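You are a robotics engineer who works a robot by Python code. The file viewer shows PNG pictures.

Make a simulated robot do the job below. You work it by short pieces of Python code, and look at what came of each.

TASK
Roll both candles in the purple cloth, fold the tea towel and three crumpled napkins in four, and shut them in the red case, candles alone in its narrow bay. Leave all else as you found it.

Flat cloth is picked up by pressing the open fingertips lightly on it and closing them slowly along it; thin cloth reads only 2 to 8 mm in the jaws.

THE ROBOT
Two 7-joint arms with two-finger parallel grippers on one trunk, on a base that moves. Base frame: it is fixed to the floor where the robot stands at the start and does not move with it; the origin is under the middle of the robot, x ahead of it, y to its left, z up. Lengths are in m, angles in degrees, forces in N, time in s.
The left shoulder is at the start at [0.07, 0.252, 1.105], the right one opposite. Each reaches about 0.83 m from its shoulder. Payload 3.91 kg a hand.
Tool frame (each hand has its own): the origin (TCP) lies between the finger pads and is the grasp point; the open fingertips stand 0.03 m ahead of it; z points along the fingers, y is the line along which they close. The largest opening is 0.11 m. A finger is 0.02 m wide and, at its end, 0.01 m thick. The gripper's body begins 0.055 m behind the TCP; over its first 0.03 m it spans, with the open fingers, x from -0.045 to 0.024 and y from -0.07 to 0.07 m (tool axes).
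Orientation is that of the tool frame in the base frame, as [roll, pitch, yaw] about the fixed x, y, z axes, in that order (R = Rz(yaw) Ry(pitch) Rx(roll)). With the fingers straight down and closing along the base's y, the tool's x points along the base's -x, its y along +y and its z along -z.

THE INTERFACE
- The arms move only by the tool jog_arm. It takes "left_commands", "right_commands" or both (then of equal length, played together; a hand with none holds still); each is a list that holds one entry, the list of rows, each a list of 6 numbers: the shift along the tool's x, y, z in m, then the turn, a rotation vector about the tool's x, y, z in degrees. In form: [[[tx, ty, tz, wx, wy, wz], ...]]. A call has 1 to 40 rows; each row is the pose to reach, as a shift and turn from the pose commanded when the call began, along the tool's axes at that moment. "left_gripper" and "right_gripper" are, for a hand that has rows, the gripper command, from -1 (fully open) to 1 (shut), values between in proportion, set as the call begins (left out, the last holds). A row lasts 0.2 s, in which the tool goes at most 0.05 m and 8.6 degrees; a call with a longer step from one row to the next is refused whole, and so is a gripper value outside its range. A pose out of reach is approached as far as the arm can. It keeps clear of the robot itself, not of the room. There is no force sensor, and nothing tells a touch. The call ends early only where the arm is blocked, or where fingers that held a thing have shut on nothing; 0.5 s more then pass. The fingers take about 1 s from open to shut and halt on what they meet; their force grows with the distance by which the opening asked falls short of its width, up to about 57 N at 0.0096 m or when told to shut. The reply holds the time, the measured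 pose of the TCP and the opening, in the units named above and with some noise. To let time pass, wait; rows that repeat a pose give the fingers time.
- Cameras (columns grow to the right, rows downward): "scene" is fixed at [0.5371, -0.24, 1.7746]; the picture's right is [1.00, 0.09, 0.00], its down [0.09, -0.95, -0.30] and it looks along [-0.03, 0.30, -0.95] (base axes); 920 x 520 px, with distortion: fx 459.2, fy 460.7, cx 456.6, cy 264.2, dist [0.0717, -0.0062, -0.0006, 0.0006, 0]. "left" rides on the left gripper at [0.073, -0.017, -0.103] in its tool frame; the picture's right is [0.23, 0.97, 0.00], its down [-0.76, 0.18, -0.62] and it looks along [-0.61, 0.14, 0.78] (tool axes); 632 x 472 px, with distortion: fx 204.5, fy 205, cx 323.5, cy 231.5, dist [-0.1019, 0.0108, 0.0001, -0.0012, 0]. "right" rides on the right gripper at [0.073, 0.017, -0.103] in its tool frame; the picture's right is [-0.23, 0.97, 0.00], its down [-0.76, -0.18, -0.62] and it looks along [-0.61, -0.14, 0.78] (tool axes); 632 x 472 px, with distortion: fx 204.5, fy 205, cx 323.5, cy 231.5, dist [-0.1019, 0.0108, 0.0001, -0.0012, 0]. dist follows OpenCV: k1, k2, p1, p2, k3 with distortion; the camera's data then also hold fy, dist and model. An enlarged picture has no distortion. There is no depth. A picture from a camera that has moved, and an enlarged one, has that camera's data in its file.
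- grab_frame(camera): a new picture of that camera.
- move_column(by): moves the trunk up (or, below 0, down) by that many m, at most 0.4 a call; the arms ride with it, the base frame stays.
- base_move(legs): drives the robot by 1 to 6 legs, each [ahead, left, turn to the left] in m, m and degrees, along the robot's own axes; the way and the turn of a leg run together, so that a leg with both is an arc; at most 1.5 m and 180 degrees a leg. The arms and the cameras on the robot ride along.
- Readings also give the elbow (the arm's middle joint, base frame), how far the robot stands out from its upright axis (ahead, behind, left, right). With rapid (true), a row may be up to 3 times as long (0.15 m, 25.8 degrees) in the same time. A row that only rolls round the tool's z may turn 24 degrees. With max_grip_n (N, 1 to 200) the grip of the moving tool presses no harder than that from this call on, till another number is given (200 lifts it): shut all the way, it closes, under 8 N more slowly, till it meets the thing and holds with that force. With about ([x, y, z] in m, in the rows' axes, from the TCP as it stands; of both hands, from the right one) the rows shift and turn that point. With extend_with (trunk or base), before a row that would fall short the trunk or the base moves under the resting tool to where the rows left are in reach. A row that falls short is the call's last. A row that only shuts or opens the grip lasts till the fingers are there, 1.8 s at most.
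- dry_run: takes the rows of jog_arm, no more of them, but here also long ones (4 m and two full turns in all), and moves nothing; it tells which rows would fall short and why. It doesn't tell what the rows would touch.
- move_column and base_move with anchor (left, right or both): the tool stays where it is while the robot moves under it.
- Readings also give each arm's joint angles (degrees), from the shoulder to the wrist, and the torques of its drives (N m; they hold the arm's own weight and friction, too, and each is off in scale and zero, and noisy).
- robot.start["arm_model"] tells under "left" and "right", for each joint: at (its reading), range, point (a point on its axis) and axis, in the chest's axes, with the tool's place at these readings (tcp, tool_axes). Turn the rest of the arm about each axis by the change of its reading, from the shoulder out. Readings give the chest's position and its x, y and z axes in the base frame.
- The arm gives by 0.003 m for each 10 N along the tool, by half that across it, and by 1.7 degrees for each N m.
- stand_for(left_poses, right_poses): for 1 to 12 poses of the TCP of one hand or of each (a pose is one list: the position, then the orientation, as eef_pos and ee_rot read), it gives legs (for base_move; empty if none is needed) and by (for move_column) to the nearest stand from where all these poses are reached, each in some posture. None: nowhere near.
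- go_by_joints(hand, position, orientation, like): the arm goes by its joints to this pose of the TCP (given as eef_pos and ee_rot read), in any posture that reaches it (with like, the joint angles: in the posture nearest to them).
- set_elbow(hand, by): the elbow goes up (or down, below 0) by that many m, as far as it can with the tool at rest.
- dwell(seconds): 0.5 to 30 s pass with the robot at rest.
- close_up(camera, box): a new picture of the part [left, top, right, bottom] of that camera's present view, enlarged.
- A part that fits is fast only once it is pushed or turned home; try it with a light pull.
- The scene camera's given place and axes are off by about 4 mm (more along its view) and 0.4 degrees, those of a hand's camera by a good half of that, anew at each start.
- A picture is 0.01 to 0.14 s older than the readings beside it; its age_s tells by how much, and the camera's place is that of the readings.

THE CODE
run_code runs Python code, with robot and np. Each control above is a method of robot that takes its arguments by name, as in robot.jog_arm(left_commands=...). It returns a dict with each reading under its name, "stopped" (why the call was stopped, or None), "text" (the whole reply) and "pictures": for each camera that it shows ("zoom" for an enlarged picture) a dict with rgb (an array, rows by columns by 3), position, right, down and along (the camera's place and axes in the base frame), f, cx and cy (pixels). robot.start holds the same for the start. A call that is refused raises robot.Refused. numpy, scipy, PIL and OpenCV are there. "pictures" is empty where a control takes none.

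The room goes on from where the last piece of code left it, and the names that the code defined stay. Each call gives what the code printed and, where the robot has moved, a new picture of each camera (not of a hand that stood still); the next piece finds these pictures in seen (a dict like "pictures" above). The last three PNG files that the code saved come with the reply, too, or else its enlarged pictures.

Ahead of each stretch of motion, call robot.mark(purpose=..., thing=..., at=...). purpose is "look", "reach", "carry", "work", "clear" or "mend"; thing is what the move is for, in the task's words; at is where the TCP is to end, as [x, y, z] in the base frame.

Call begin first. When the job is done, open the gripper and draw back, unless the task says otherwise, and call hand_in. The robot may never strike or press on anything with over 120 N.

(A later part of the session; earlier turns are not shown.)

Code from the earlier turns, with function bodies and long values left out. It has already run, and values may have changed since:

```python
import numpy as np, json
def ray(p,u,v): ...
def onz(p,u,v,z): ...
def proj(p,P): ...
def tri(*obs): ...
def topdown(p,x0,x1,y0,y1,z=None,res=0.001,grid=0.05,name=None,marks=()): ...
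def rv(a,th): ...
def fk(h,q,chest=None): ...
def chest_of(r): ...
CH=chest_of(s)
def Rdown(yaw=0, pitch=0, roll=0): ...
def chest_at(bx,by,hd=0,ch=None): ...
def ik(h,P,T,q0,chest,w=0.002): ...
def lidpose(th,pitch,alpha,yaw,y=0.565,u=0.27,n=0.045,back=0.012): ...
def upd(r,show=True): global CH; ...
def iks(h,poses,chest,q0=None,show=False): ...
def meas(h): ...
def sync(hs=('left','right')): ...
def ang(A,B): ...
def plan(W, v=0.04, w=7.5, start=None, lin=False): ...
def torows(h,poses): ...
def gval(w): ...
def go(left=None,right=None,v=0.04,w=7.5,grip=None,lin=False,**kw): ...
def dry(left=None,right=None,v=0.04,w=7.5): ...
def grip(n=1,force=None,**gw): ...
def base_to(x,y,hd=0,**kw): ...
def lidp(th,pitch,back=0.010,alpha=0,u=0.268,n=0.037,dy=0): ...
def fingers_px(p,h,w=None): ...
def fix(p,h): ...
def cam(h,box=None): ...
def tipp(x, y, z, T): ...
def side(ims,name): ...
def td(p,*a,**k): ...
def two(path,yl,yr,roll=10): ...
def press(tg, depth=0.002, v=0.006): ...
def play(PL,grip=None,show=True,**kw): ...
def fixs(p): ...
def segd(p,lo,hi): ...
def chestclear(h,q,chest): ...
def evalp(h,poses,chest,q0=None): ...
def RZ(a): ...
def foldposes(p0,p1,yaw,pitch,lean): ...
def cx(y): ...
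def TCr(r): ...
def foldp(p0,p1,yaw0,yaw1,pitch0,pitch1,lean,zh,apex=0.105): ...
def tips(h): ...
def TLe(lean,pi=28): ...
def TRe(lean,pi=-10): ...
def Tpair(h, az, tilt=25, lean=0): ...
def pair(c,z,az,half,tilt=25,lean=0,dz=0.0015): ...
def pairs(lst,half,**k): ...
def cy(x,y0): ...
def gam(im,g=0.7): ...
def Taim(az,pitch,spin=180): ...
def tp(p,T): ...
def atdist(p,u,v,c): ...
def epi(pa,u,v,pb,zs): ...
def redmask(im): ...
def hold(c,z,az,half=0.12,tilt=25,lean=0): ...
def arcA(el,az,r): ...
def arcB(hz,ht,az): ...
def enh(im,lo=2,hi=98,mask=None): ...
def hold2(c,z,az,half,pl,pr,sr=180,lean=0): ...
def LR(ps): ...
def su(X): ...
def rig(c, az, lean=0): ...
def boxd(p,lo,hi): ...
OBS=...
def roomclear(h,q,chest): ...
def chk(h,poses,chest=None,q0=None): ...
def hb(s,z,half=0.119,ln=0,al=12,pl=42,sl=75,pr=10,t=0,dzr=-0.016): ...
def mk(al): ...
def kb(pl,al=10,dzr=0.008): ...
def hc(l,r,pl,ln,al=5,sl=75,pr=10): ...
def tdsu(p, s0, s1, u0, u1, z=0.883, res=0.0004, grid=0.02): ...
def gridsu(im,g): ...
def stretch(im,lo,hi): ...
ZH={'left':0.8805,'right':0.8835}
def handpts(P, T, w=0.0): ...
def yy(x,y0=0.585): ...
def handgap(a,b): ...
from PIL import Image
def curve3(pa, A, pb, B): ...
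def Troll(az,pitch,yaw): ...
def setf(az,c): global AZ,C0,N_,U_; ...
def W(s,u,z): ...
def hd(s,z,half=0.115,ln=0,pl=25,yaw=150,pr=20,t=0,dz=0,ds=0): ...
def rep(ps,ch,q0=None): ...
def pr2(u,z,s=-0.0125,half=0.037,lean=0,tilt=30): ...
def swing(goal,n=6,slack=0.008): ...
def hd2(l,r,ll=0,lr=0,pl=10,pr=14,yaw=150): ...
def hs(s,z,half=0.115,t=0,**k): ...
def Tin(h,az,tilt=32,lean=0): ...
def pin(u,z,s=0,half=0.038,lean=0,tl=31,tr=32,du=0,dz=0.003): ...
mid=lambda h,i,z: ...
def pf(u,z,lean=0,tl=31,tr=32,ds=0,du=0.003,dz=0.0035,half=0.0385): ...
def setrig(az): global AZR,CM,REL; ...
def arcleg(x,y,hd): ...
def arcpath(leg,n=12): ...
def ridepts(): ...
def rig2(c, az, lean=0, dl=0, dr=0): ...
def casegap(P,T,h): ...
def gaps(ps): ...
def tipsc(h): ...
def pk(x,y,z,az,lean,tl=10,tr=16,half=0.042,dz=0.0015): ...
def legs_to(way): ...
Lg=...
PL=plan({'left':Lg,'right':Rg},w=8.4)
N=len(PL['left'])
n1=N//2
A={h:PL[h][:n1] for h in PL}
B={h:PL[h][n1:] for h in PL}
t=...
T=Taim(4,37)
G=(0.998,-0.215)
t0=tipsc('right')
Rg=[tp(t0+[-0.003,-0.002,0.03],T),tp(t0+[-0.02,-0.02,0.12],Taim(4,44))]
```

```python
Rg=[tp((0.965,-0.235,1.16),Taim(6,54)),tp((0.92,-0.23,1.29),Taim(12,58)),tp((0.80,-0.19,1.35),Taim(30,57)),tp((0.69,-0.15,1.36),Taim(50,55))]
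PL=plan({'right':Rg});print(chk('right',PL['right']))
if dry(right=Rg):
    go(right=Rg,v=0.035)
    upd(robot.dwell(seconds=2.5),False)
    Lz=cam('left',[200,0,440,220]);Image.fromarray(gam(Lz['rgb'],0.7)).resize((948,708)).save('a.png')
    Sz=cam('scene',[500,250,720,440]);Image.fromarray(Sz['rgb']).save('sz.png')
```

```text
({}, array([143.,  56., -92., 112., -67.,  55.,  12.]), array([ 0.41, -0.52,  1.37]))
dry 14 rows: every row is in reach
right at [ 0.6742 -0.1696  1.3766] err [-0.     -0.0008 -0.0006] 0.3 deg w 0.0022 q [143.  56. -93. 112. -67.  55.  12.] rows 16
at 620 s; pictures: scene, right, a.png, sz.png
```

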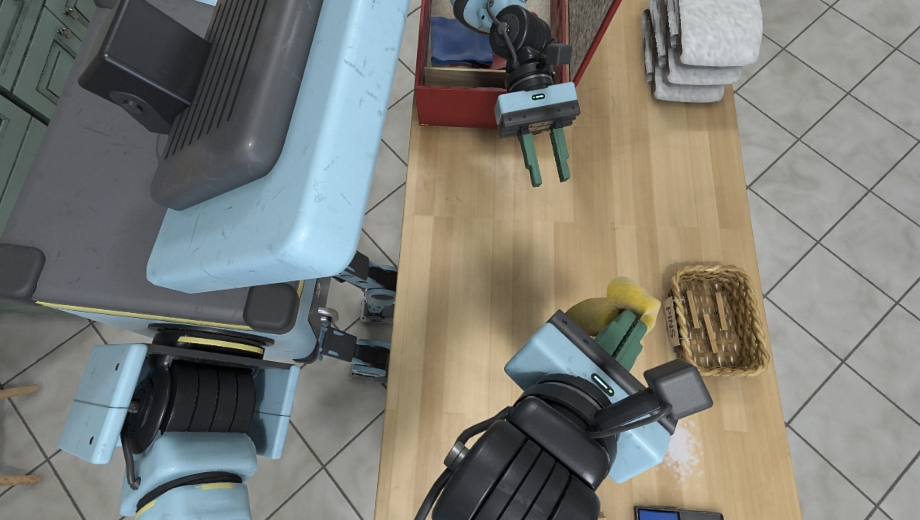

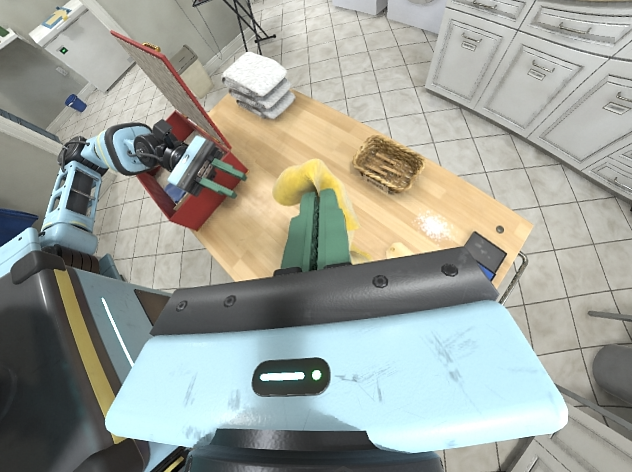

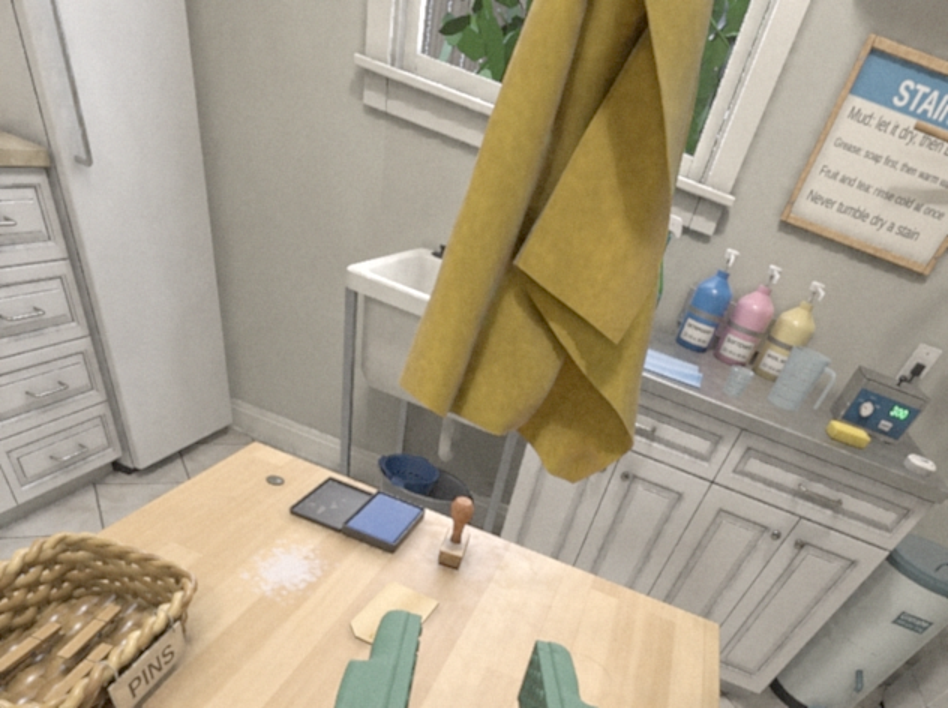

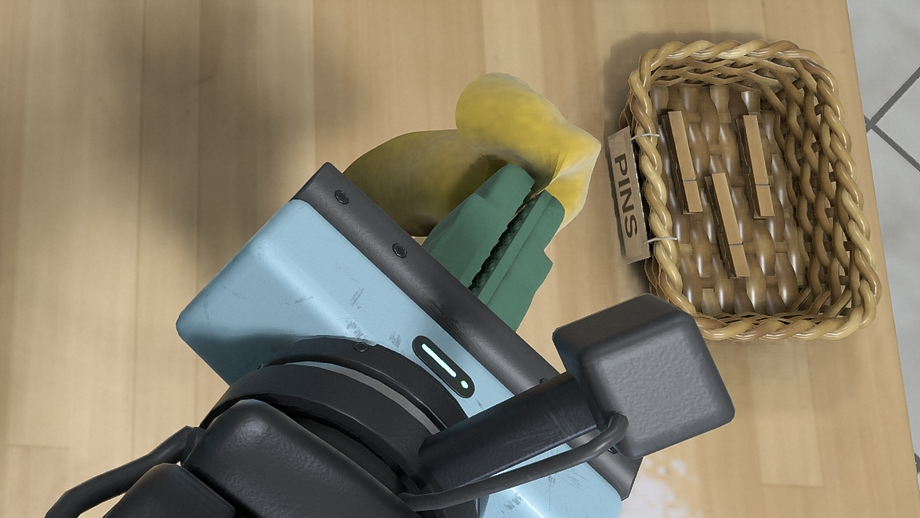

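```python
k=1/1.5
for nm,a in [('side',(617,345)),('low',(573,483)),('bend',(514,265)),('leftlow',(402,385)),('b2',(520,430)),('b3',(634,440))]:
    o,d=ray(Lz,a[0]*k,a[1]*k);print(nm,[(o+(y-o[1])/d[1]*d).round(3).tolist() for y in (-0.10,-0.14,-0.18)])
La=cam('left',[290,50,410,170]);Image.fromarray(gam(La['rgb'],0.7)).resize((948,708)).save('a.png')
Rz_=cam('right',[260,140,400,280]);Image.fromarray(Rz_['rgb']).save('b.png')
```

```text
side [[0.66, -0.1, 1.21], [0.664, -0.14, 1.202], [0.669, -0.18, 1.194]]
low [[0.658, -0.1, 1.146], [0.661, -0.14, 1.13], [0.665, -0.18, 1.114]]
bend [[0.716, -0.1, 1.223], [0.727, -0.14, 1.217], [0.739, -0.18, 1.211]]
leftlow [[0.763, -0.1, 1.16], [0.781, -0.14, 1.145], [0.798, -0.18, 1.13]]
b2 [[0.694, -0.1, 1.161], [0.702, -0.14, 1.147], [0.711, -0.18, 1.132]]
b3 [[0.636, -0.1, 1.177], [0.637, -0.14, 1.164], [0.638, -0.18, 1.152]]
at 620 s; pictures: a.png, b.png
```

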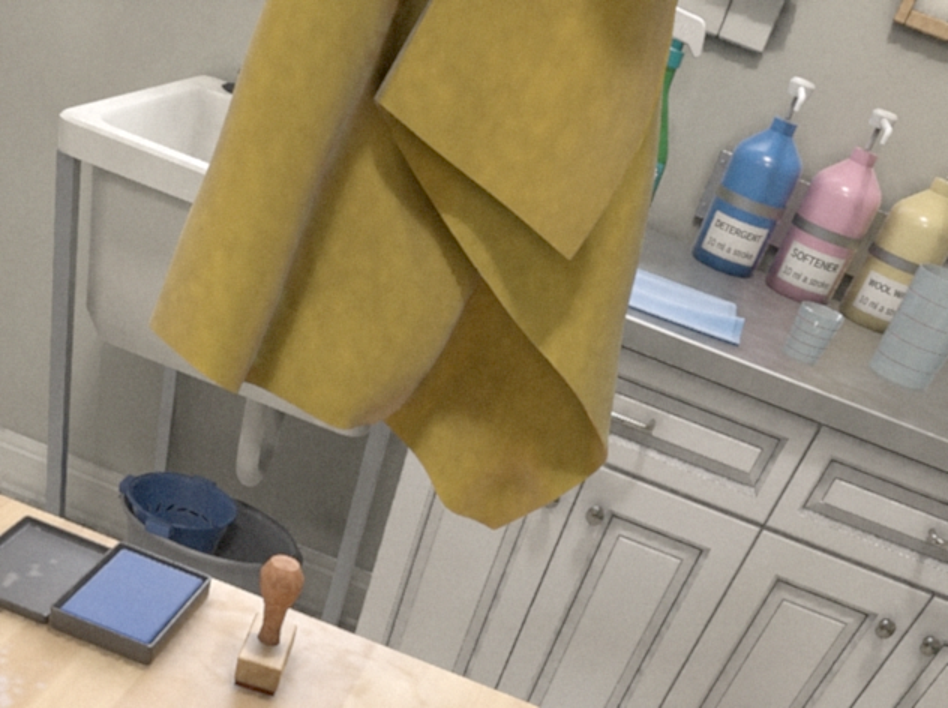

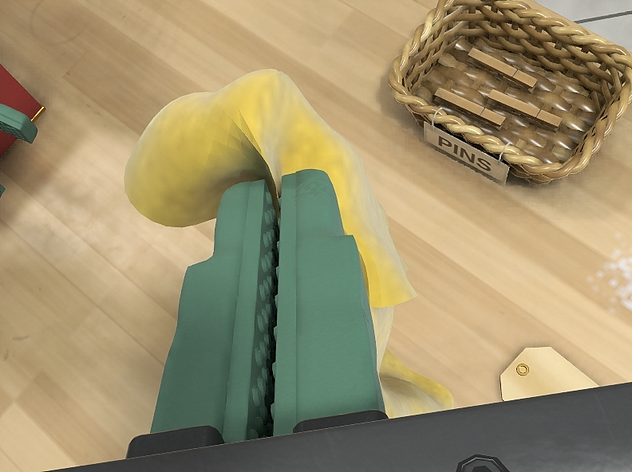

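```python
Rg=[tp((0.68,-0.20,1.42),Taim(110,55))];Lg=[tp((0.64,0.0,1.19),Taim(-78,92))]
PL=plan({'left':Lg,'right':Rg});print(chk('left',PL['left']),chk('right',PL['right']))
if dry(left=Lg,right=Rg):
    robot.mark(purpose='reach',thing='corner of the yellow napkin',at=[0.67,-0.15,1.19])
    go(left=Lg,right=Rg,w=6.5)
    upd(robot.dwell(seconds=2),False)
    Lz=cam('left',[210,20,450,240]);Image.fromarray(gam(Lz['rgb'],0.7)).resize((948,708)).save('a.png')
    Sz=cam('scene',[510,280,730,470]);Image.fromarray(Sz['rgb']).save('sz.png')
```

```text
({'lid': 0.076}, array([ 78.,  54., -71., 127., -46.,   9., -56.]), array([0.46, 0.49, 1.15])) ({}, array([129.,  37., -76.,  58., -29., 107., -58.]), array([ 0.5 , -0.44,  1.36]))
dry 9 rows: every row is in reach
left at [0.6338 0.0281 1.189 ] err [ 0.     -0.0012  0.    ] 0.2 deg w 0.0302 q [ 78.  54. -71. 127. -47.   9. -56.] rows 10
right at [ 0.6886 -0.2236  1.4367] err [ 0.0002 -0.0005 -0.0005] 0.3 deg w 0.0022 q [129.  38. -76.  58. -28. 107. -58.] rows 10
at 625 s; pictures: scene, right, left, a.png, sz.png
```

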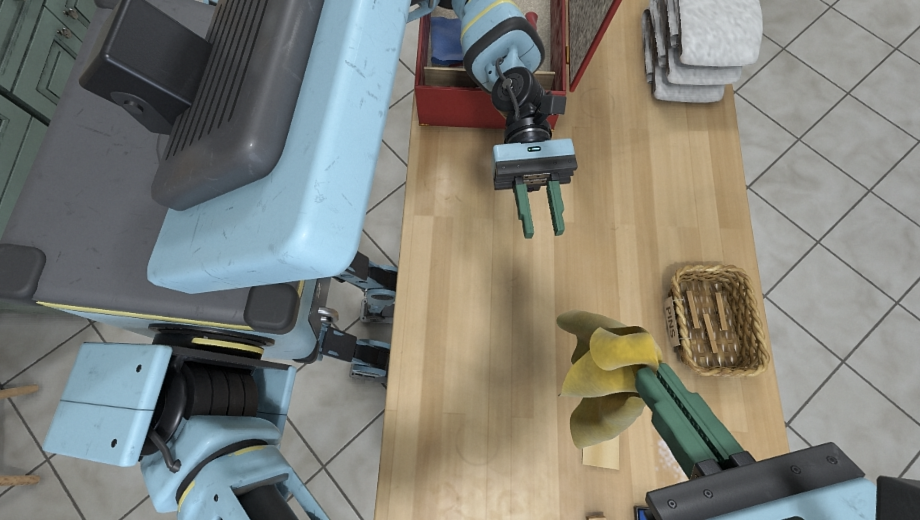

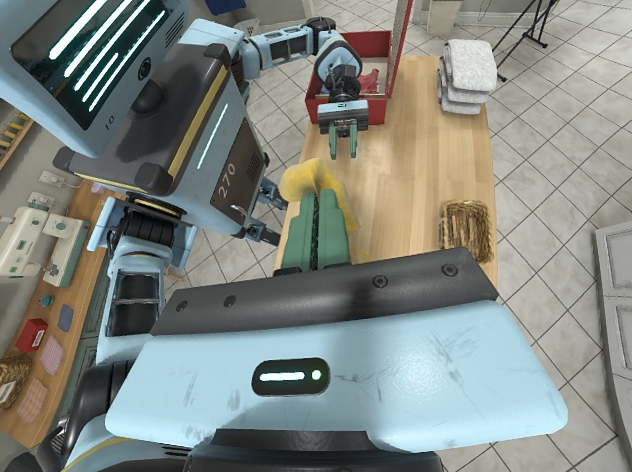

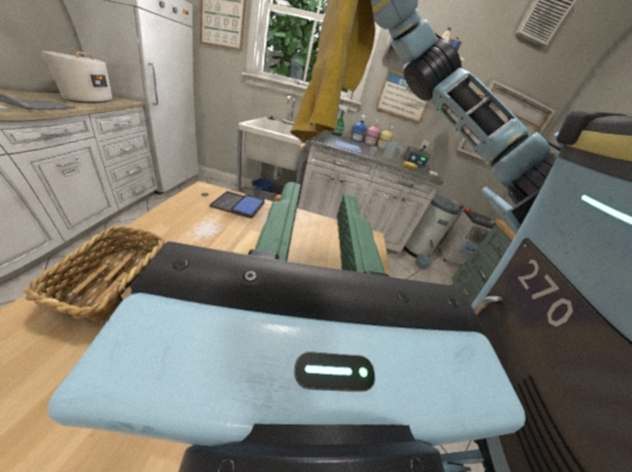

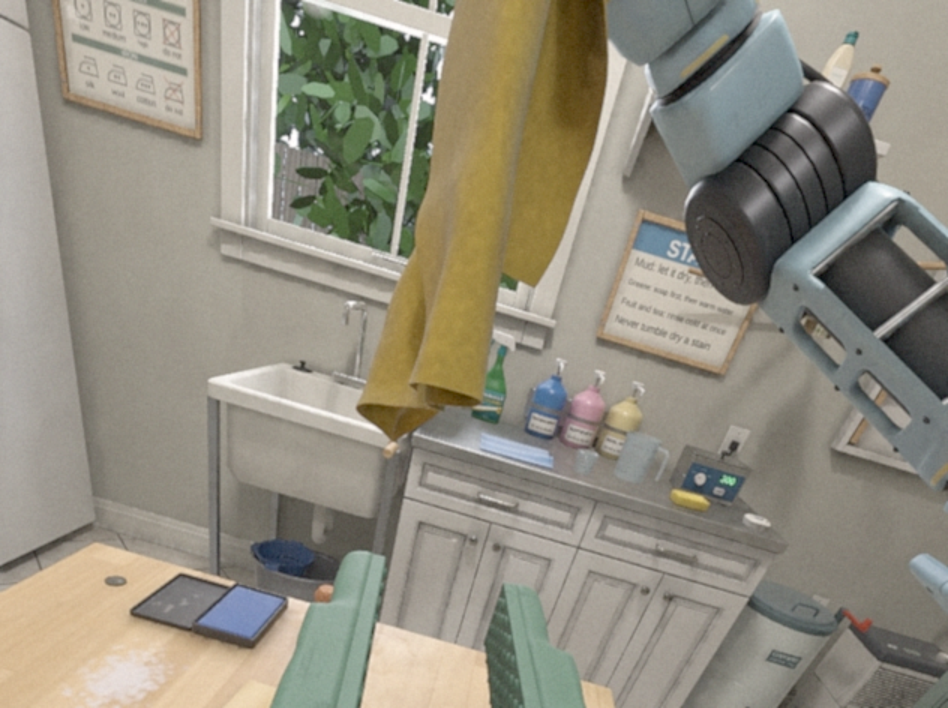

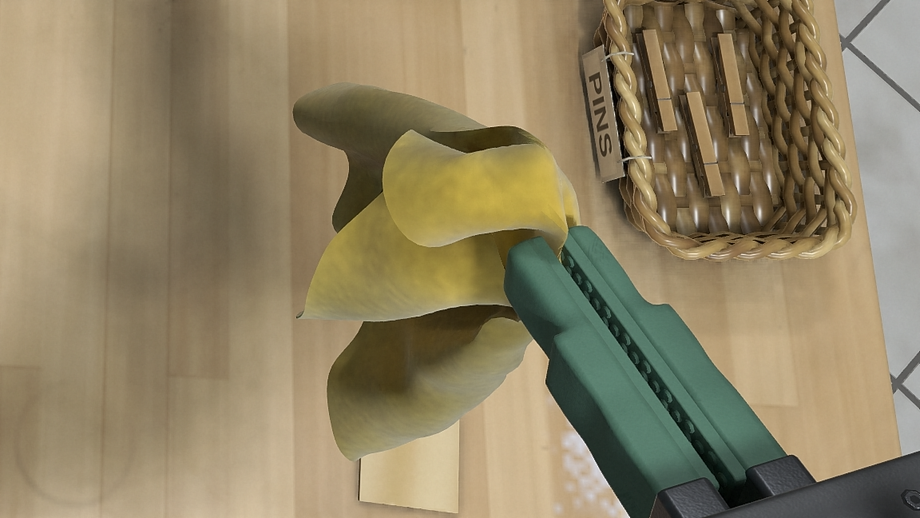

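```python
def moved(p,t0,t1,dyaw):
    q=dict(p);M=RZ(dyaw);q['position']=np.array(t1)+M@(np.array(p['position'])-np.array(t0))
    for kk in('right','down','along'): q[kk]=M@np.array(p[kk])
    return q
Lm=moved(La,(0.69,-0.15,1.36),(0.68,-0.20,1.42),60)
print('low',tri((Lm,495*k,528*k),(Lz,395*k,442*k)))
print('low-b3',tri((Lm,606*k,462*k),(Sz,355,461)))
print('low-left',tri((Lm,435*k,495*k),(Lz,357*k,410*k)))
print('lapel',tri((Lm,571*k,259*k),(Sz,297,317)),tri((Lz,534*k,288*k),(Sz,297,317)),tri((Lm,571*k,259*k),(Lz,534*k,288*k)))
print('lapel bend',tri((Lm,378*k,100*k),(Sz,385,195)))
print('leftlow',tri((Lm,152*k,328*k),(Lz,482*k,402*k)),tri((Lz,482*k,402*k),(Sz,293,112)))
Lb=cam('left',[275,95,355,155]);Image.fromarray(gam(Lb['rgb'],0.7)).resize((948,708)).save('a.png')
```

```text
low (array([ 0.7165, -0.2472,  1.1639]), [0.0006, 0.0006])
low-b3 (array([ 0.6827, -0.2654,  1.2049]), [0.003, 0.003])
low-left (array([ 0.7357, -0.2266,  1.1729]), [0.0088, 0.0088])
lapel (array([ 0.6447, -0.212 ,  1.2645]), [0.0034, 0.0034]) (array([ 0.6476, -0.2147,  1.2635]), [0.0041, 0.0041]) (array([ 0.6513, -0.2112,  1.264 ]), [0.0002, 0.0002])
lapel bend (array([ 0.6744, -0.1627,  1.2793]), [0.0049, 0.0049])
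leftlow (array([ 0.6527, -0.1058,  1.2258]), [0.0025, 0.0025]) (array([ 0.6514, -0.1257,  1.22  ]), [0.0027, 0.0027])
at 625 s; pictures: a.png
```

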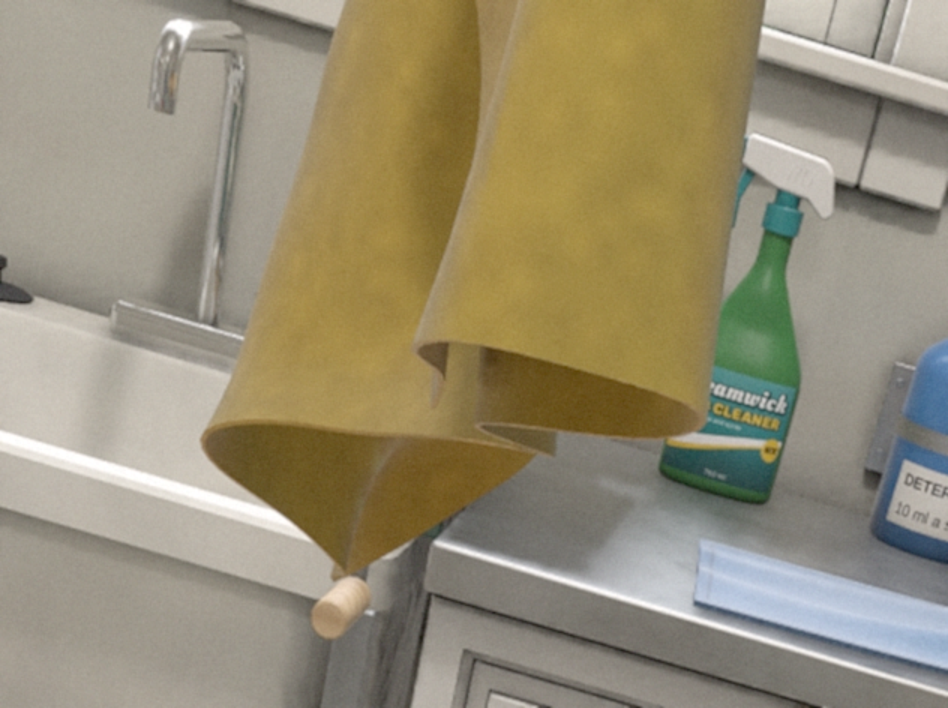

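```python
for raz,rp,rpos in [(122,55,(0.66,-0.20,1.41)),(128,55,(0.64,-0.20,1.40)),(135,55,(0.62,-0.21,1.39))]:
    Rg=[tp(rpos,Taim(raz,rp))];off=RZ(raz-110)@np.array([0.0365,-0.047,-0.256]);Cc=np.array(rpos)+off
    print(raz,Cc.round(3),'plane az',44+raz-110,chk('right',plan({'right':Rg})['right'])[1]);dry(right=Rg)
    for laz,lp in [(-98,103),(-104,103)]:
        T=Taim(laz,lp);Lg=[tp(Cc+[0,0,0.012]-0.06*T[:,2],T),tp(Cc+[0,0,0.012]+0.012*T[:,2],T)]
        PL=plan({'left':Lg});print('   ',laz,lp,chk('left',PL['left']),evalp('left',PL['left'],CH))
```

```text
122 [ 0.705 -0.238  1.154] plane az 56 [131.  36. -84.  57. -20. 113. -67.]
dry 2 rows: every row is in reach
    -98 103 ({'case': 0.001, 'lid': 0.078}, array([ 71.,  -2., -59.,  68., -38.,  41., -86.]), array([0.55, 0.2 , 1.07])) (np.float64(0.0), np.float64(0.048), 67, 118, -2, 44)
    -104 103 ({'case': 0.007, 'lid': 0.073}, array([ 73.,  -5., -59.,  60., -35.,  50., -88.]), array([0.55, 0.19, 1.09])) (np.float64(0.0), np.float64(0.043), 60, 117, -4, 54)
128 [ 0.689 -0.233  1.144] plane az 62 [136.  37. -95.  61. -12. 113. -75.]
dry 3 rows: every row is in reach
    -98 103 ({'case': -0.009}, array([ 68.,   0., -60.,  73., -39.,  38., -85.]), array([0.54, 0.21, 1.06])) (np.float64(0.0), np.float64(0.052), 72, 119, 0, 42)
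    -104 103 ({'case': 0.001, 'lid': 0.077}, array([ 71.,  -2., -59.,  66., -35.,  48., -87.]), array([0.55, 0.2 , 1.07])) (np.float64(0.0), np.float64(0.048), 65, 117, -2, 52)
135 [ 0.673 -0.237  1.134] plane az 69 [ 148.   36. -120.   67.   -0.  113.  -90.]
dry 4 rows: every row is in reach
    -98 103 ({'case': -0.017}, array([ 66.,   1., -61.,  76., -40.,  36., -85.]), array([0.53, 0.22, 1.05])) (np.float64(0.0), np.float64(0.052), 76, 119, 0, 40)
    -104 103 ({'case': -0.008}, array([ 69.,  -2., -60.,  69., -37.,  45., -87.]), array([0.54, 0.21, 1.06])) (np.float64(0.0), np.float64(0.048), 69, 118, -1, 49)
at 625 s; pictures: scene
```

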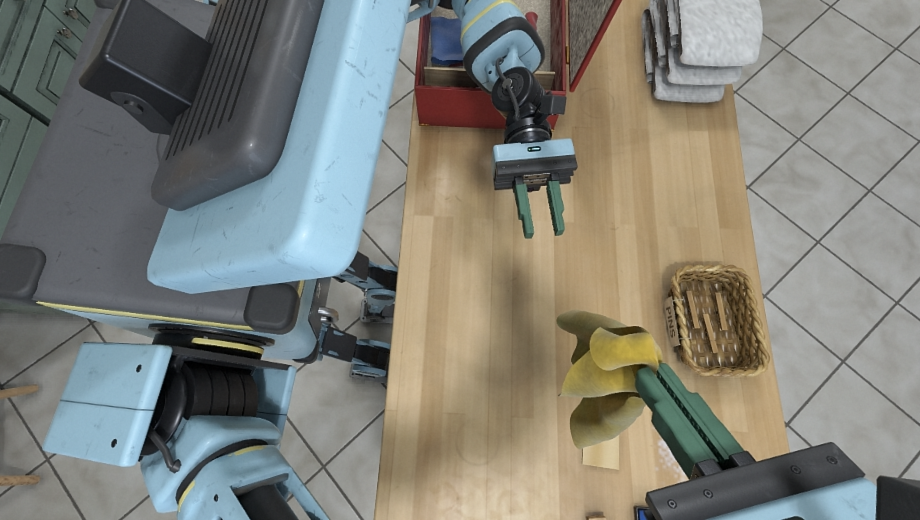

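```python
rpos=(0.665,-0.20,1.415);raz=120
Cc=np.array(rpos)+RZ(raz-110)@np.array([0.0365,-0.047,-0.256]);print(Cc)
T=Taim(-102,100);G=Cc+[0,0,0.012]
Lg=[tp((0.69,-0.07,1.18),Taim(-88,86)),tp((0.715,-0.14,1.168),Taim(-97,90)),tp(G-0.05*T[:,2],T)]
Rg=[tp((0.672,-0.20,1.418),Taim(115,55)),tp((0.667,-0.20,1.416),Taim(119,55)),tp(rpos,Taim(raz,55))]
PL=plan({'left':Lg,'right':Rg});c=chk('left',PL['left']);print(c)
if c[0].get('case',1)>0.03 and dry(left=Lg,right=Rg):
    go(left=Lg,right=Rg,v=0.035,grip=dict(left=0.04))
    upd(robot.dwell(seconds=1),False)
    Lz=cam('left',[230,70,410,250]);Image.fromarray(gam(Lz['rgb'],0.7)).resize((948,708)).save('a.png')
    Sz=cam('scene',[510,280,730,470]);Image.fromarray(Sz['rgb']).save('sz.png')
```

```text
[ 0.7091 -0.2399  1.159 ]
({'case': 0.057, 'lid': 0.057}, array([ 74.,   5., -60.,  68., -34.,  50., -84.]), array([0.56, 0.24, 1.08]))
dry 7 rows: every row is in reach
left at [ 0.7247 -0.1637  1.1573] err [-0.0008 -0.0008  0.0002] 0.1 deg w 0.0402 q [ 74.   5. -60.  68. -34.  49. -84.] rows 7
right at [ 0.6774 -0.2216  1.4321] err [ 0.0001 -0.0003 -0.0001] 0.1 deg w 0.0022 q [128.  35. -74.  55. -26. 114. -63.] rows 7
at 628 s; pictures: scene, right, left, a.png, sz.png
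```

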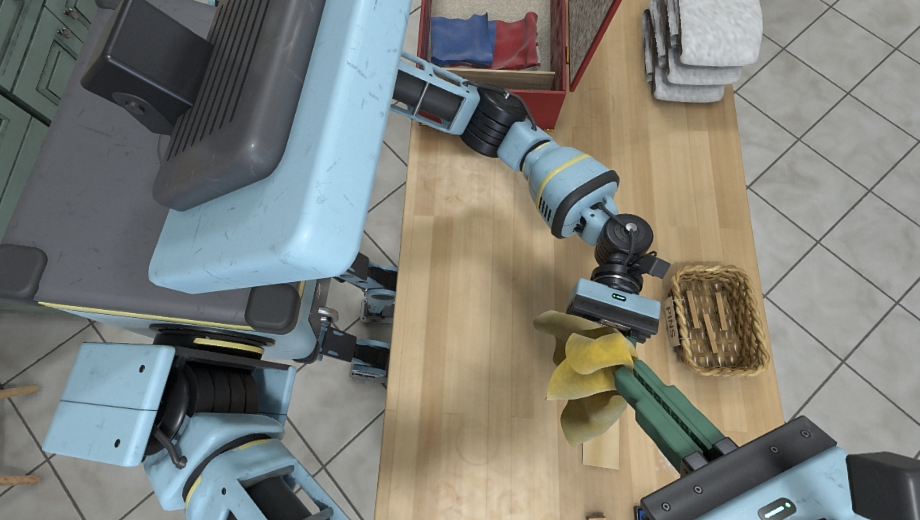

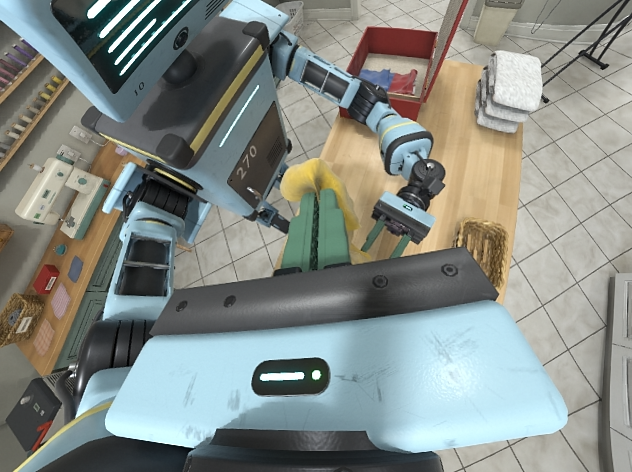

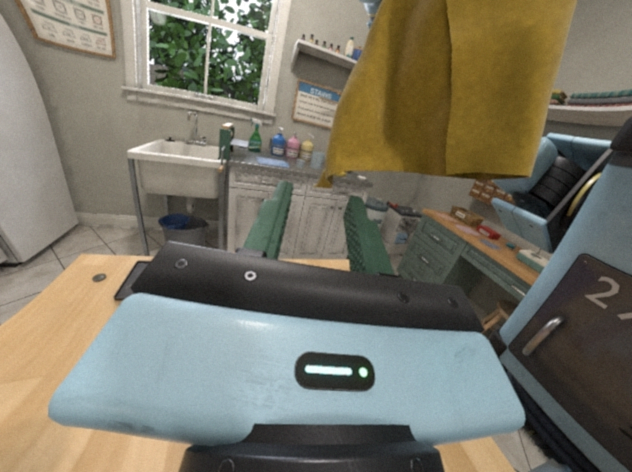

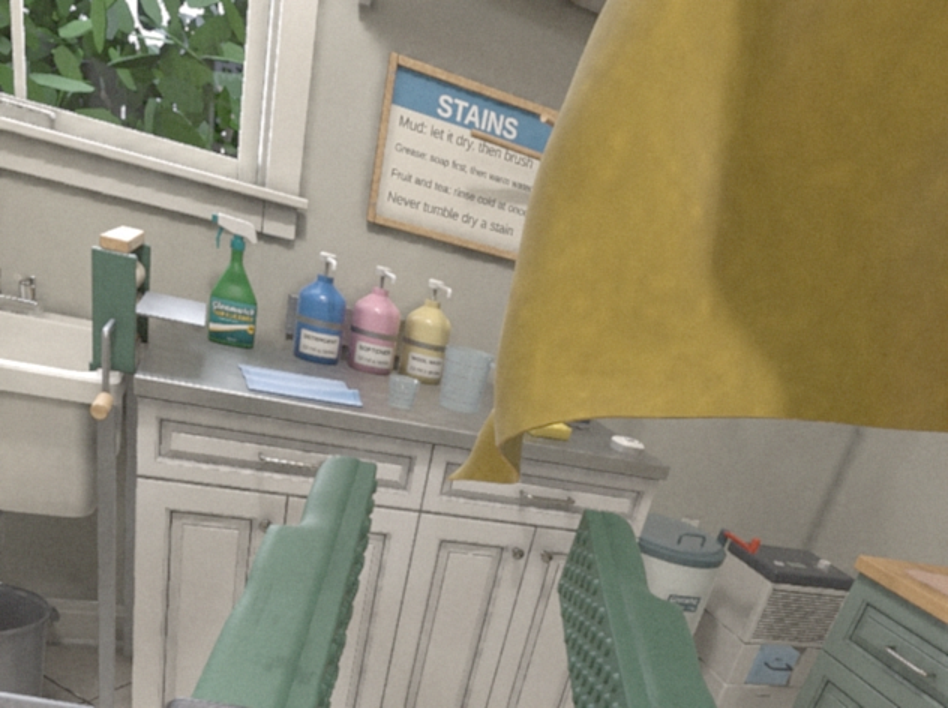

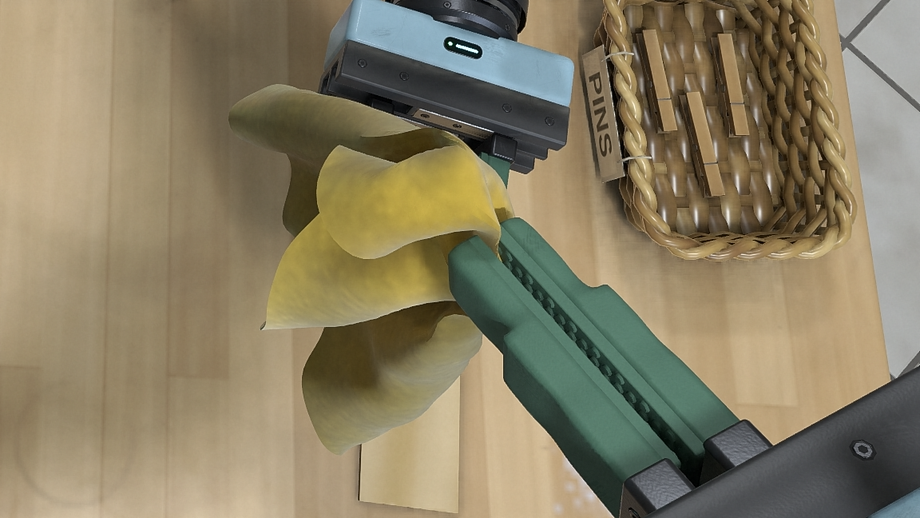

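```python
Lm2=moved(Lb,(0.68,-0.20,1.42),rpos,10);Lm1=moved(La,(0.69,-0.15,1.36),rpos,70)
P,Tm=meas('left')
for nm,o in [('tipA',((Lm2,333*k,577*k),(Lz,452*k,478*k))),('tipB',((Lm2,348*k,573*k),(Lz,519*k,483*k))),('tipA1',((Lm1,495*k,528*k),(Lz,452*k,478*k))),('tipB1',((Lm1,495*k,528*k),(Lz,519*k,483*k))),('bend',((Lm2,204*k,440*k),(Lz,500*k,455*k)))]:
    X,r=tri(*o);print(nm,X.round(4),r,'tool',(Tm.T@(X-P)).round(4))
Lc=cam('left',[300,160,360,205]);Image.fromarray(gam(Lc['rgb'],0.7)).save('a.png')
```

```text
tipA [ 0.713  -0.238   1.1581] [0.0004, 0.0004] tool [-0.0122 -0.0037  0.0741]
tipB [ 0.702  -0.2186  1.1649] [0.0001, 0.0001] tool [-0.0026  0.0111  0.0588]
tipA1 [ 0.7122 -0.2409  1.1569] [0.0001, 0.0001] tool [-0.0139 -0.0035  0.0769]
tipB1 [ 0.6962 -0.2362  1.1616] [0.002, 0.002] tool [-0.0089  0.0131  0.0764]
bend [ 0.717  -0.1933  1.1798] [0.0026, 0.0026] tool [0.0169 0.0016 0.0339]
at 628 s; pictures: a.png
```

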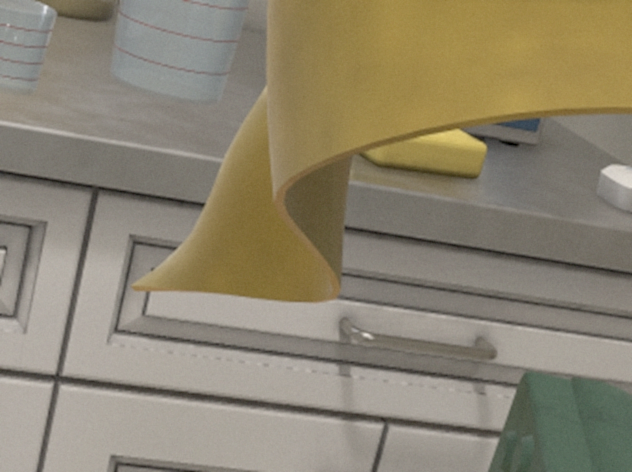

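```python
lap0=np.array([0.6495,-0.212,1.264])-[0.68,-0.20,1.42]
for raz,rpos2 in [(-15,(0.73,-0.17,1.39)),(-20,(0.72,-0.20,1.39))]:
    Bc=np.array(rpos2)+RZ(raz-110)@lap0;print(raz,Bc.round(3),'flap az',62+raz-110)
    T=Taim(-70,100)
    Rg=[tp((0.67,-0.21,1.42),Taim(100,55)),tp((0.69,-0.21,1.41),Taim(45,55)),tp(rpos2,Taim(raz,55))]
    Lg=[tp((0.715,-0.11,1.17),Taim(-95,90)),tp((0.69,-0.05,1.20),Taim(-80,90)),tp(Bc+[0,0,0.005]-0.085*T[:,2],T)]
    PL=plan({'left':Lg,'right':Rg});print(chk('left',PL['left']),chk('right',PL['right']),evalp('right',PL['right'],CH));dry(left=Lg,right=Rg)
```

```text
-15 [ 0.738 -0.138  1.234] flap az -63
({'case': 0.044, 'lid': 0.058}, array([ 85.,  40., -77., 116., -48.,  -5., -55.]), array([0.52, 0.43, 1.15])) ({}, array([ 157.,   30., -103.,  106.,  -97.,   89.,   85.]), array([ 0.44, -0.41,  1.47])) (np.float64(0.0), np.float64(0.126), 60, 112, 30, 108)
dry 19 rows: every row is in reach
-20 [ 0.73  -0.169  1.234] flap az -68
({'case': 0.044, 'lid': 0.058}, array([ 90.,  35., -83., 115., -46., -11., -56.]), array([0.54, 0.41, 1.17])) ({}, array([ 158.,   33., -104.,  108.,  -97.,   93.,   87.]), array([ 0.43, -0.42,  1.47])) (np.float64(0.0), np.float64(0.133), 60, 113, 32, 108)
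dry 20 rows: every row is in reach
at 628 s; pictures: scene
```

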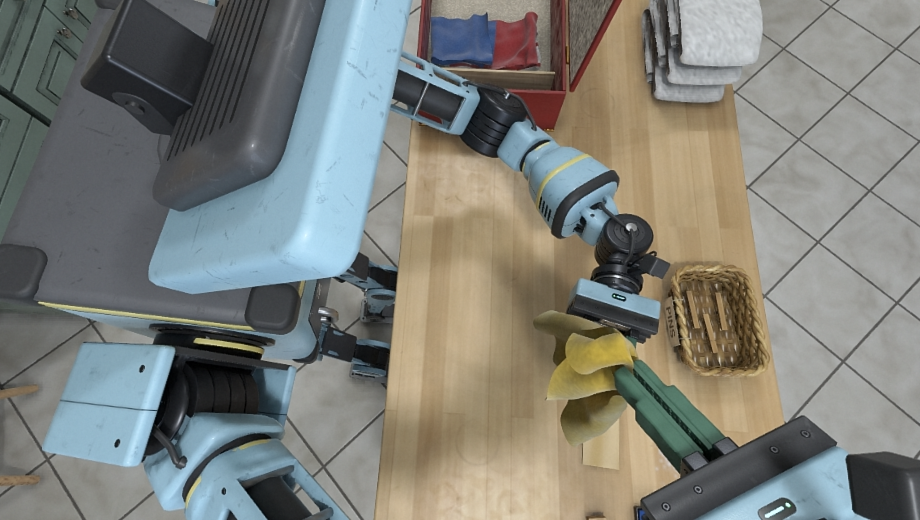

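```python
raz=-20;rpos2=(0.72,-0.185,1.39);Bc=np.array(rpos2)+RZ(raz-110)@lap0
T=Taim(-82,100)
Rg=[tp((0.67,-0.21,1.42),Taim(100,55)),tp((0.69,-0.21,1.41),Taim(45,55)),tp(rpos2,Taim(raz,55))]
Lg=[tp((0.715,-0.11,1.17),Taim(-97,90)),tp((0.705,-0.05,1.20),Taim(-88,90)),tp(Bc+[0,0,0.0]-0.08*T[:,2],T)]
PL=plan({'left':Lg,'right':Rg});c=chk('left',PL['left']);print(Bc,c)
if c[0].get('case',1)>0.03 and dry(left=Lg,right=Rg):
    robot.mark(purpose='reach',thing='corner of the yellow napkin',at=list(Bc))
    go(left=Lg,right=Rg,w=7,grip=dict(left=0.03))
    upd(robot.dwell(seconds=2),False)
    Lz2=cam('left',[220,60,420,250]);Image.fromarray(gam(Lz2['rgb'],0.7)).resize((948,708)).save('a.png')
    Sz2=cam('scene',[560,280,780,470]);Image.fromarray(Sz2['rgb']).save('sz.png')
```

```text
[ 0.7304 -0.1539  1.234 ] ({'case': 0.039, 'lid': 0.049}, array([ 74.,  31., -61., 103., -41.,  20., -67.]), array([0.53, 0.39, 1.1 ]))
dry 20 rows: every row is in reach
left at [ 0.7157 -0.0467  1.2144] err [ 0.0004 -0.0001 -0.0005] 0.1 deg w 0.0302 q [ 74.  31. -60. 103. -41.  20. -67.] rows 21
right at [ 0.697  -0.1776  1.407 ] err [ 0.0001 -0.001  -0.0002] 0.3 deg w 0.0022 q [ 152.   31.  -96.  107. -100.   98.   87.] rows 21
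at 635 s; pictures: scene, right, left, a.png, sz.png
```

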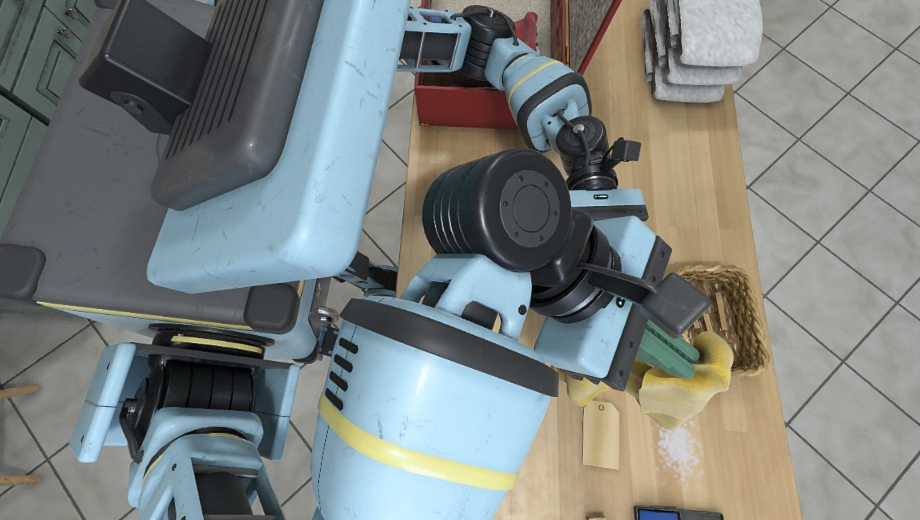

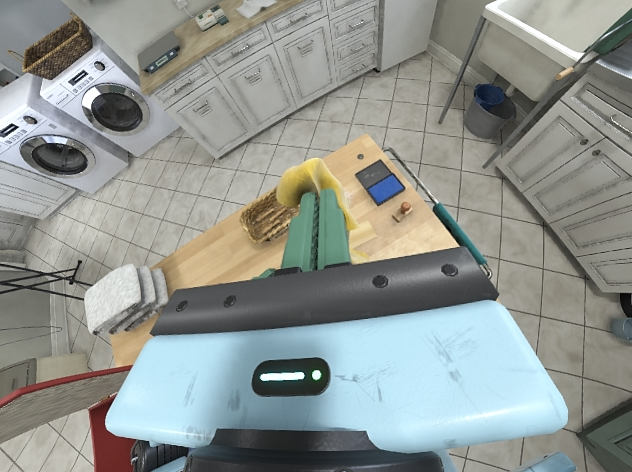

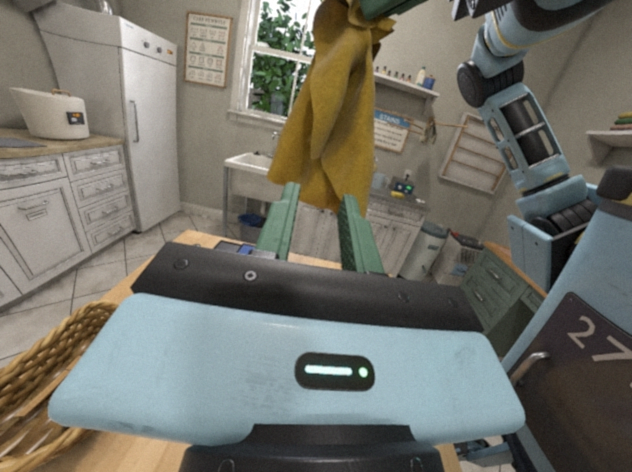

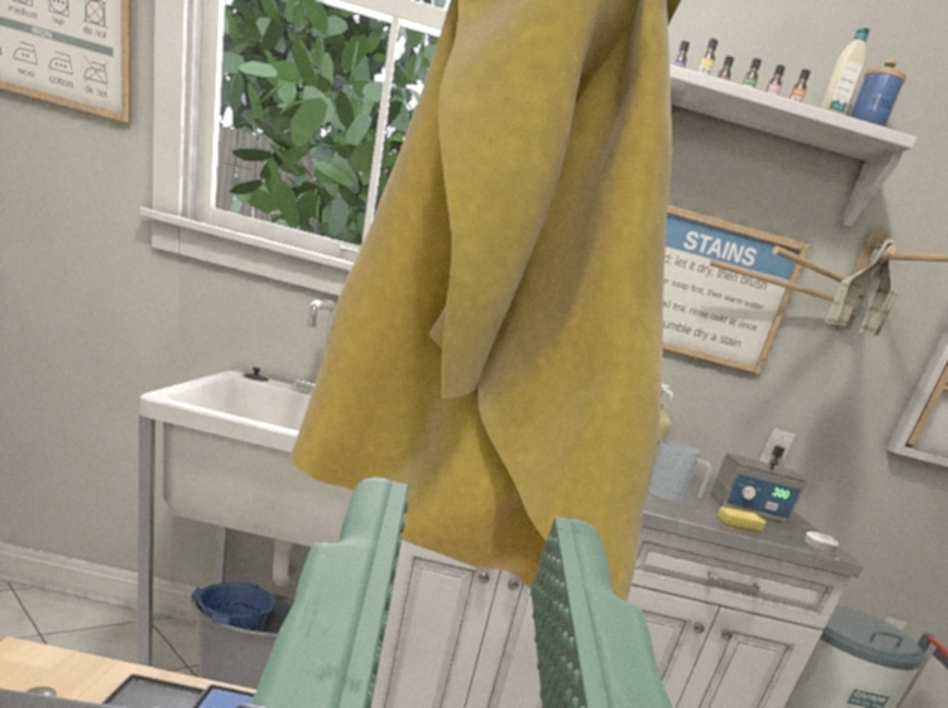

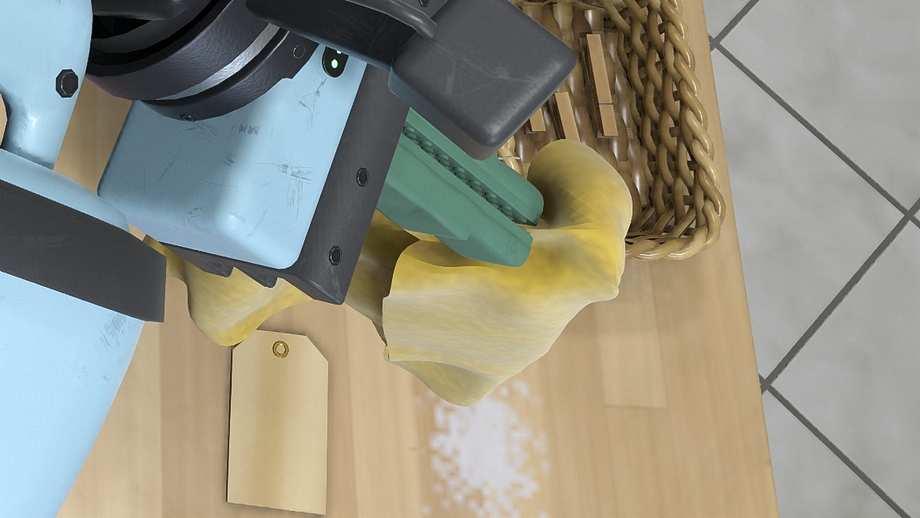

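```python
Lc=cam('left',[290,115,355,175]);Image.fromarray(gam(Lc['rgb'],0.8)).resize((948,708)).save('a.png')
Lm1=moved(La,(0.69,-0.15,1.36),rpos2,raz-50)
P,Tm=meas('left')
for nm,o in [('tip a',((Lm1,571*k,259*k),(Lz2,443*k,398*k))),('tip b',((Lm1,571*k,259*k),(Lz2,476*k,391*k))),('bend',((Lm1,378*k,100*k),(Lz2,430*k,333*k)))]:
    X,r=tri(*o);print(nm,X.round(4),r,'tool',(Tm.T@(X-P)).round(4))
print(proj(Lz2,Bc[None])/k)
```

```text
tip a [ 0.7405 -0.1504  1.2353] [0.0008, 0.0008] tool [ 0.002  -0.0104  0.1079]
tip b [ 0.7319 -0.1549  1.2362] [0.0019, 0.0019] tool [ 0.0023 -0.0013  0.1112]
bend [ 0.7563 -0.2075  1.2485] [0.0021, 0.0021] tool [ 0.0047 -0.0181  0.168 ]
[[476.7052 406.2025]]
at 635 s; pictures: a.png
```

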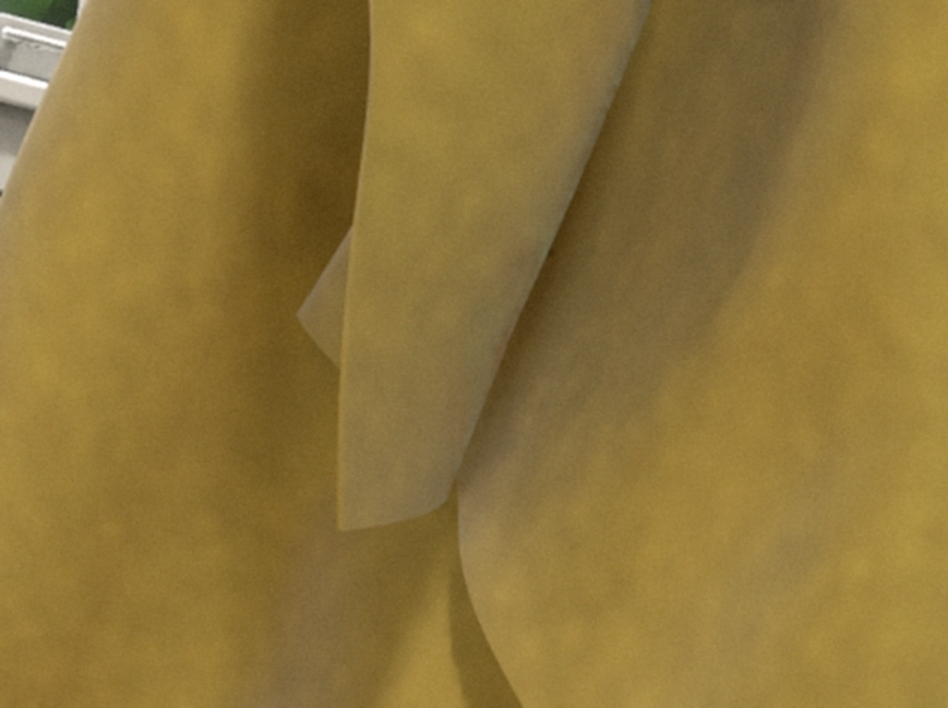

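```python
tipB=np.array([0.7385,-0.151,1.2355]);T=Taim(-84,102)
G=tipB+0.021*T[:,2]+0.008*T[:,0]+0.004*T[:,1]
Lg=[tp(G-0.06*T[:,2],T),tp(G-0.03*T[:,2],T)]
c=chk('left',plan({'left':Lg})['left']);print(c,T[:,1])
if c[0].get('case',1)>0.03 and dry(left=Lg):
    go(left=Lg,v=[0.03,0.02],grip=dict(left=0.027))
    Ld=cam('left',[270,120,380,230]);Image.fromarray(gam(Ld['rgb'],0.8)).resize((948,708)).save('a.png')
```

```text
({'case': 0.038, 'lid': 0.073}, array([ 77.,  19., -61.,  93., -41.,  21., -68.]), array([0.56, 0.33, 1.11])) [-0.9945 -0.1045 -0.    ]
dry 2 rows: every row is in reach
left at [ 0.7303 -0.1121  1.2354] err [-0.0001 -0.0003  0.0002] 0.2 deg w 0.0273 q [ 77.  19. -61.  93. -42.  21. -68.] rows 4
at 636 s; pictures: scene, left, a.png
```

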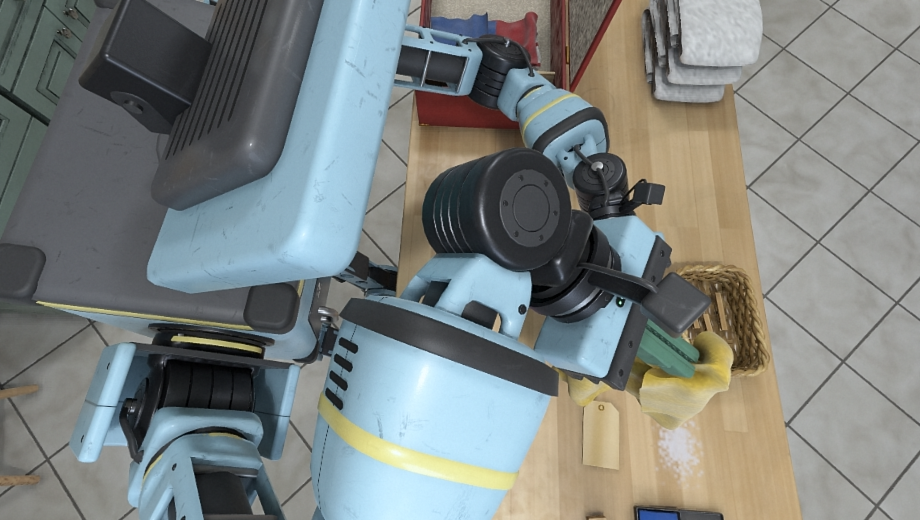

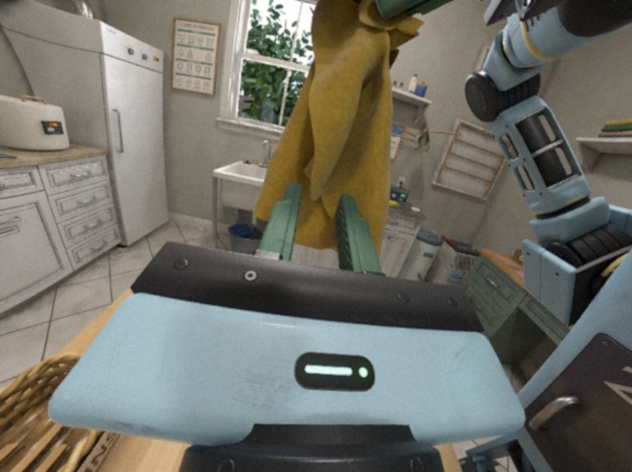

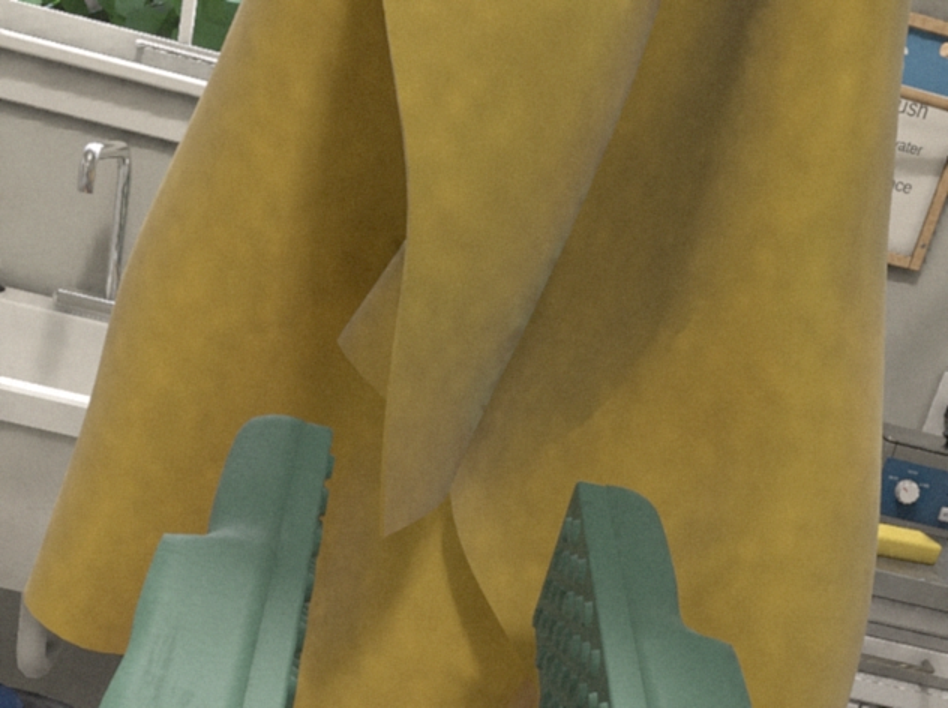

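```python
P,Tm=meas('left')
X,r=tri((Lc,341*k,529*k),(Ld,384*k,538*k));X2,r2=tri((Lm1,571*k,259*k),(Ld,384*k,538*k));Y,r3=tri((Lc,447*k,500*k),(Ld,447*k,497*k));E,r4=tri((Lc,458*k,510*k),(Ld,452*k,505*k))
for v in (X,X2,Y,E): print(v.round(4),(Tm.T@(v-P)).round(4))
Xm=(X+X2)/2;G=Xm+0.021*T[:,2]+0.007*T[:,0]+0.004*T[:,1];print(G)
go(left=[tp(G,T)],v=0.018)
grip(left=0,force=45)
Ld=cam('left',[270,120,380,230]);Image.fromarray(gam(Ld['rgb'],0.8)).resize((948,708)).save('a.png')
```

```text
[ 0.7403 -0.1501  1.2345] [-0.0089 -0.006   0.0378]
[ 0.7399 -0.1506  1.2353] [-0.0082 -0.0056  0.0384]
[ 0.7333 -0.1685  1.2365] [-0.0106  0.0029  0.0554]
[ 0.7322 -0.1679  1.2358] [-0.0111  0.004   0.0546]
[ 0.7382 -0.1697  1.2461]
left at [ 0.7346 -0.1414  1.2398] err [-0.0005 -0.0008 -0.0001] 0.2 deg w 0.0273 q [ 79.  15. -62.  89. -43.  20. -68.] rows 2
left at [ 0.7346 -0.1413  1.2398] err [-0.0005 -0.0007 -0.0001] 0.2 deg w 0.0016 q [ 79.  15. -62.  89. -43.  20. -68.] rows 1
at 639 s; pictures: scene, left, a.png
```

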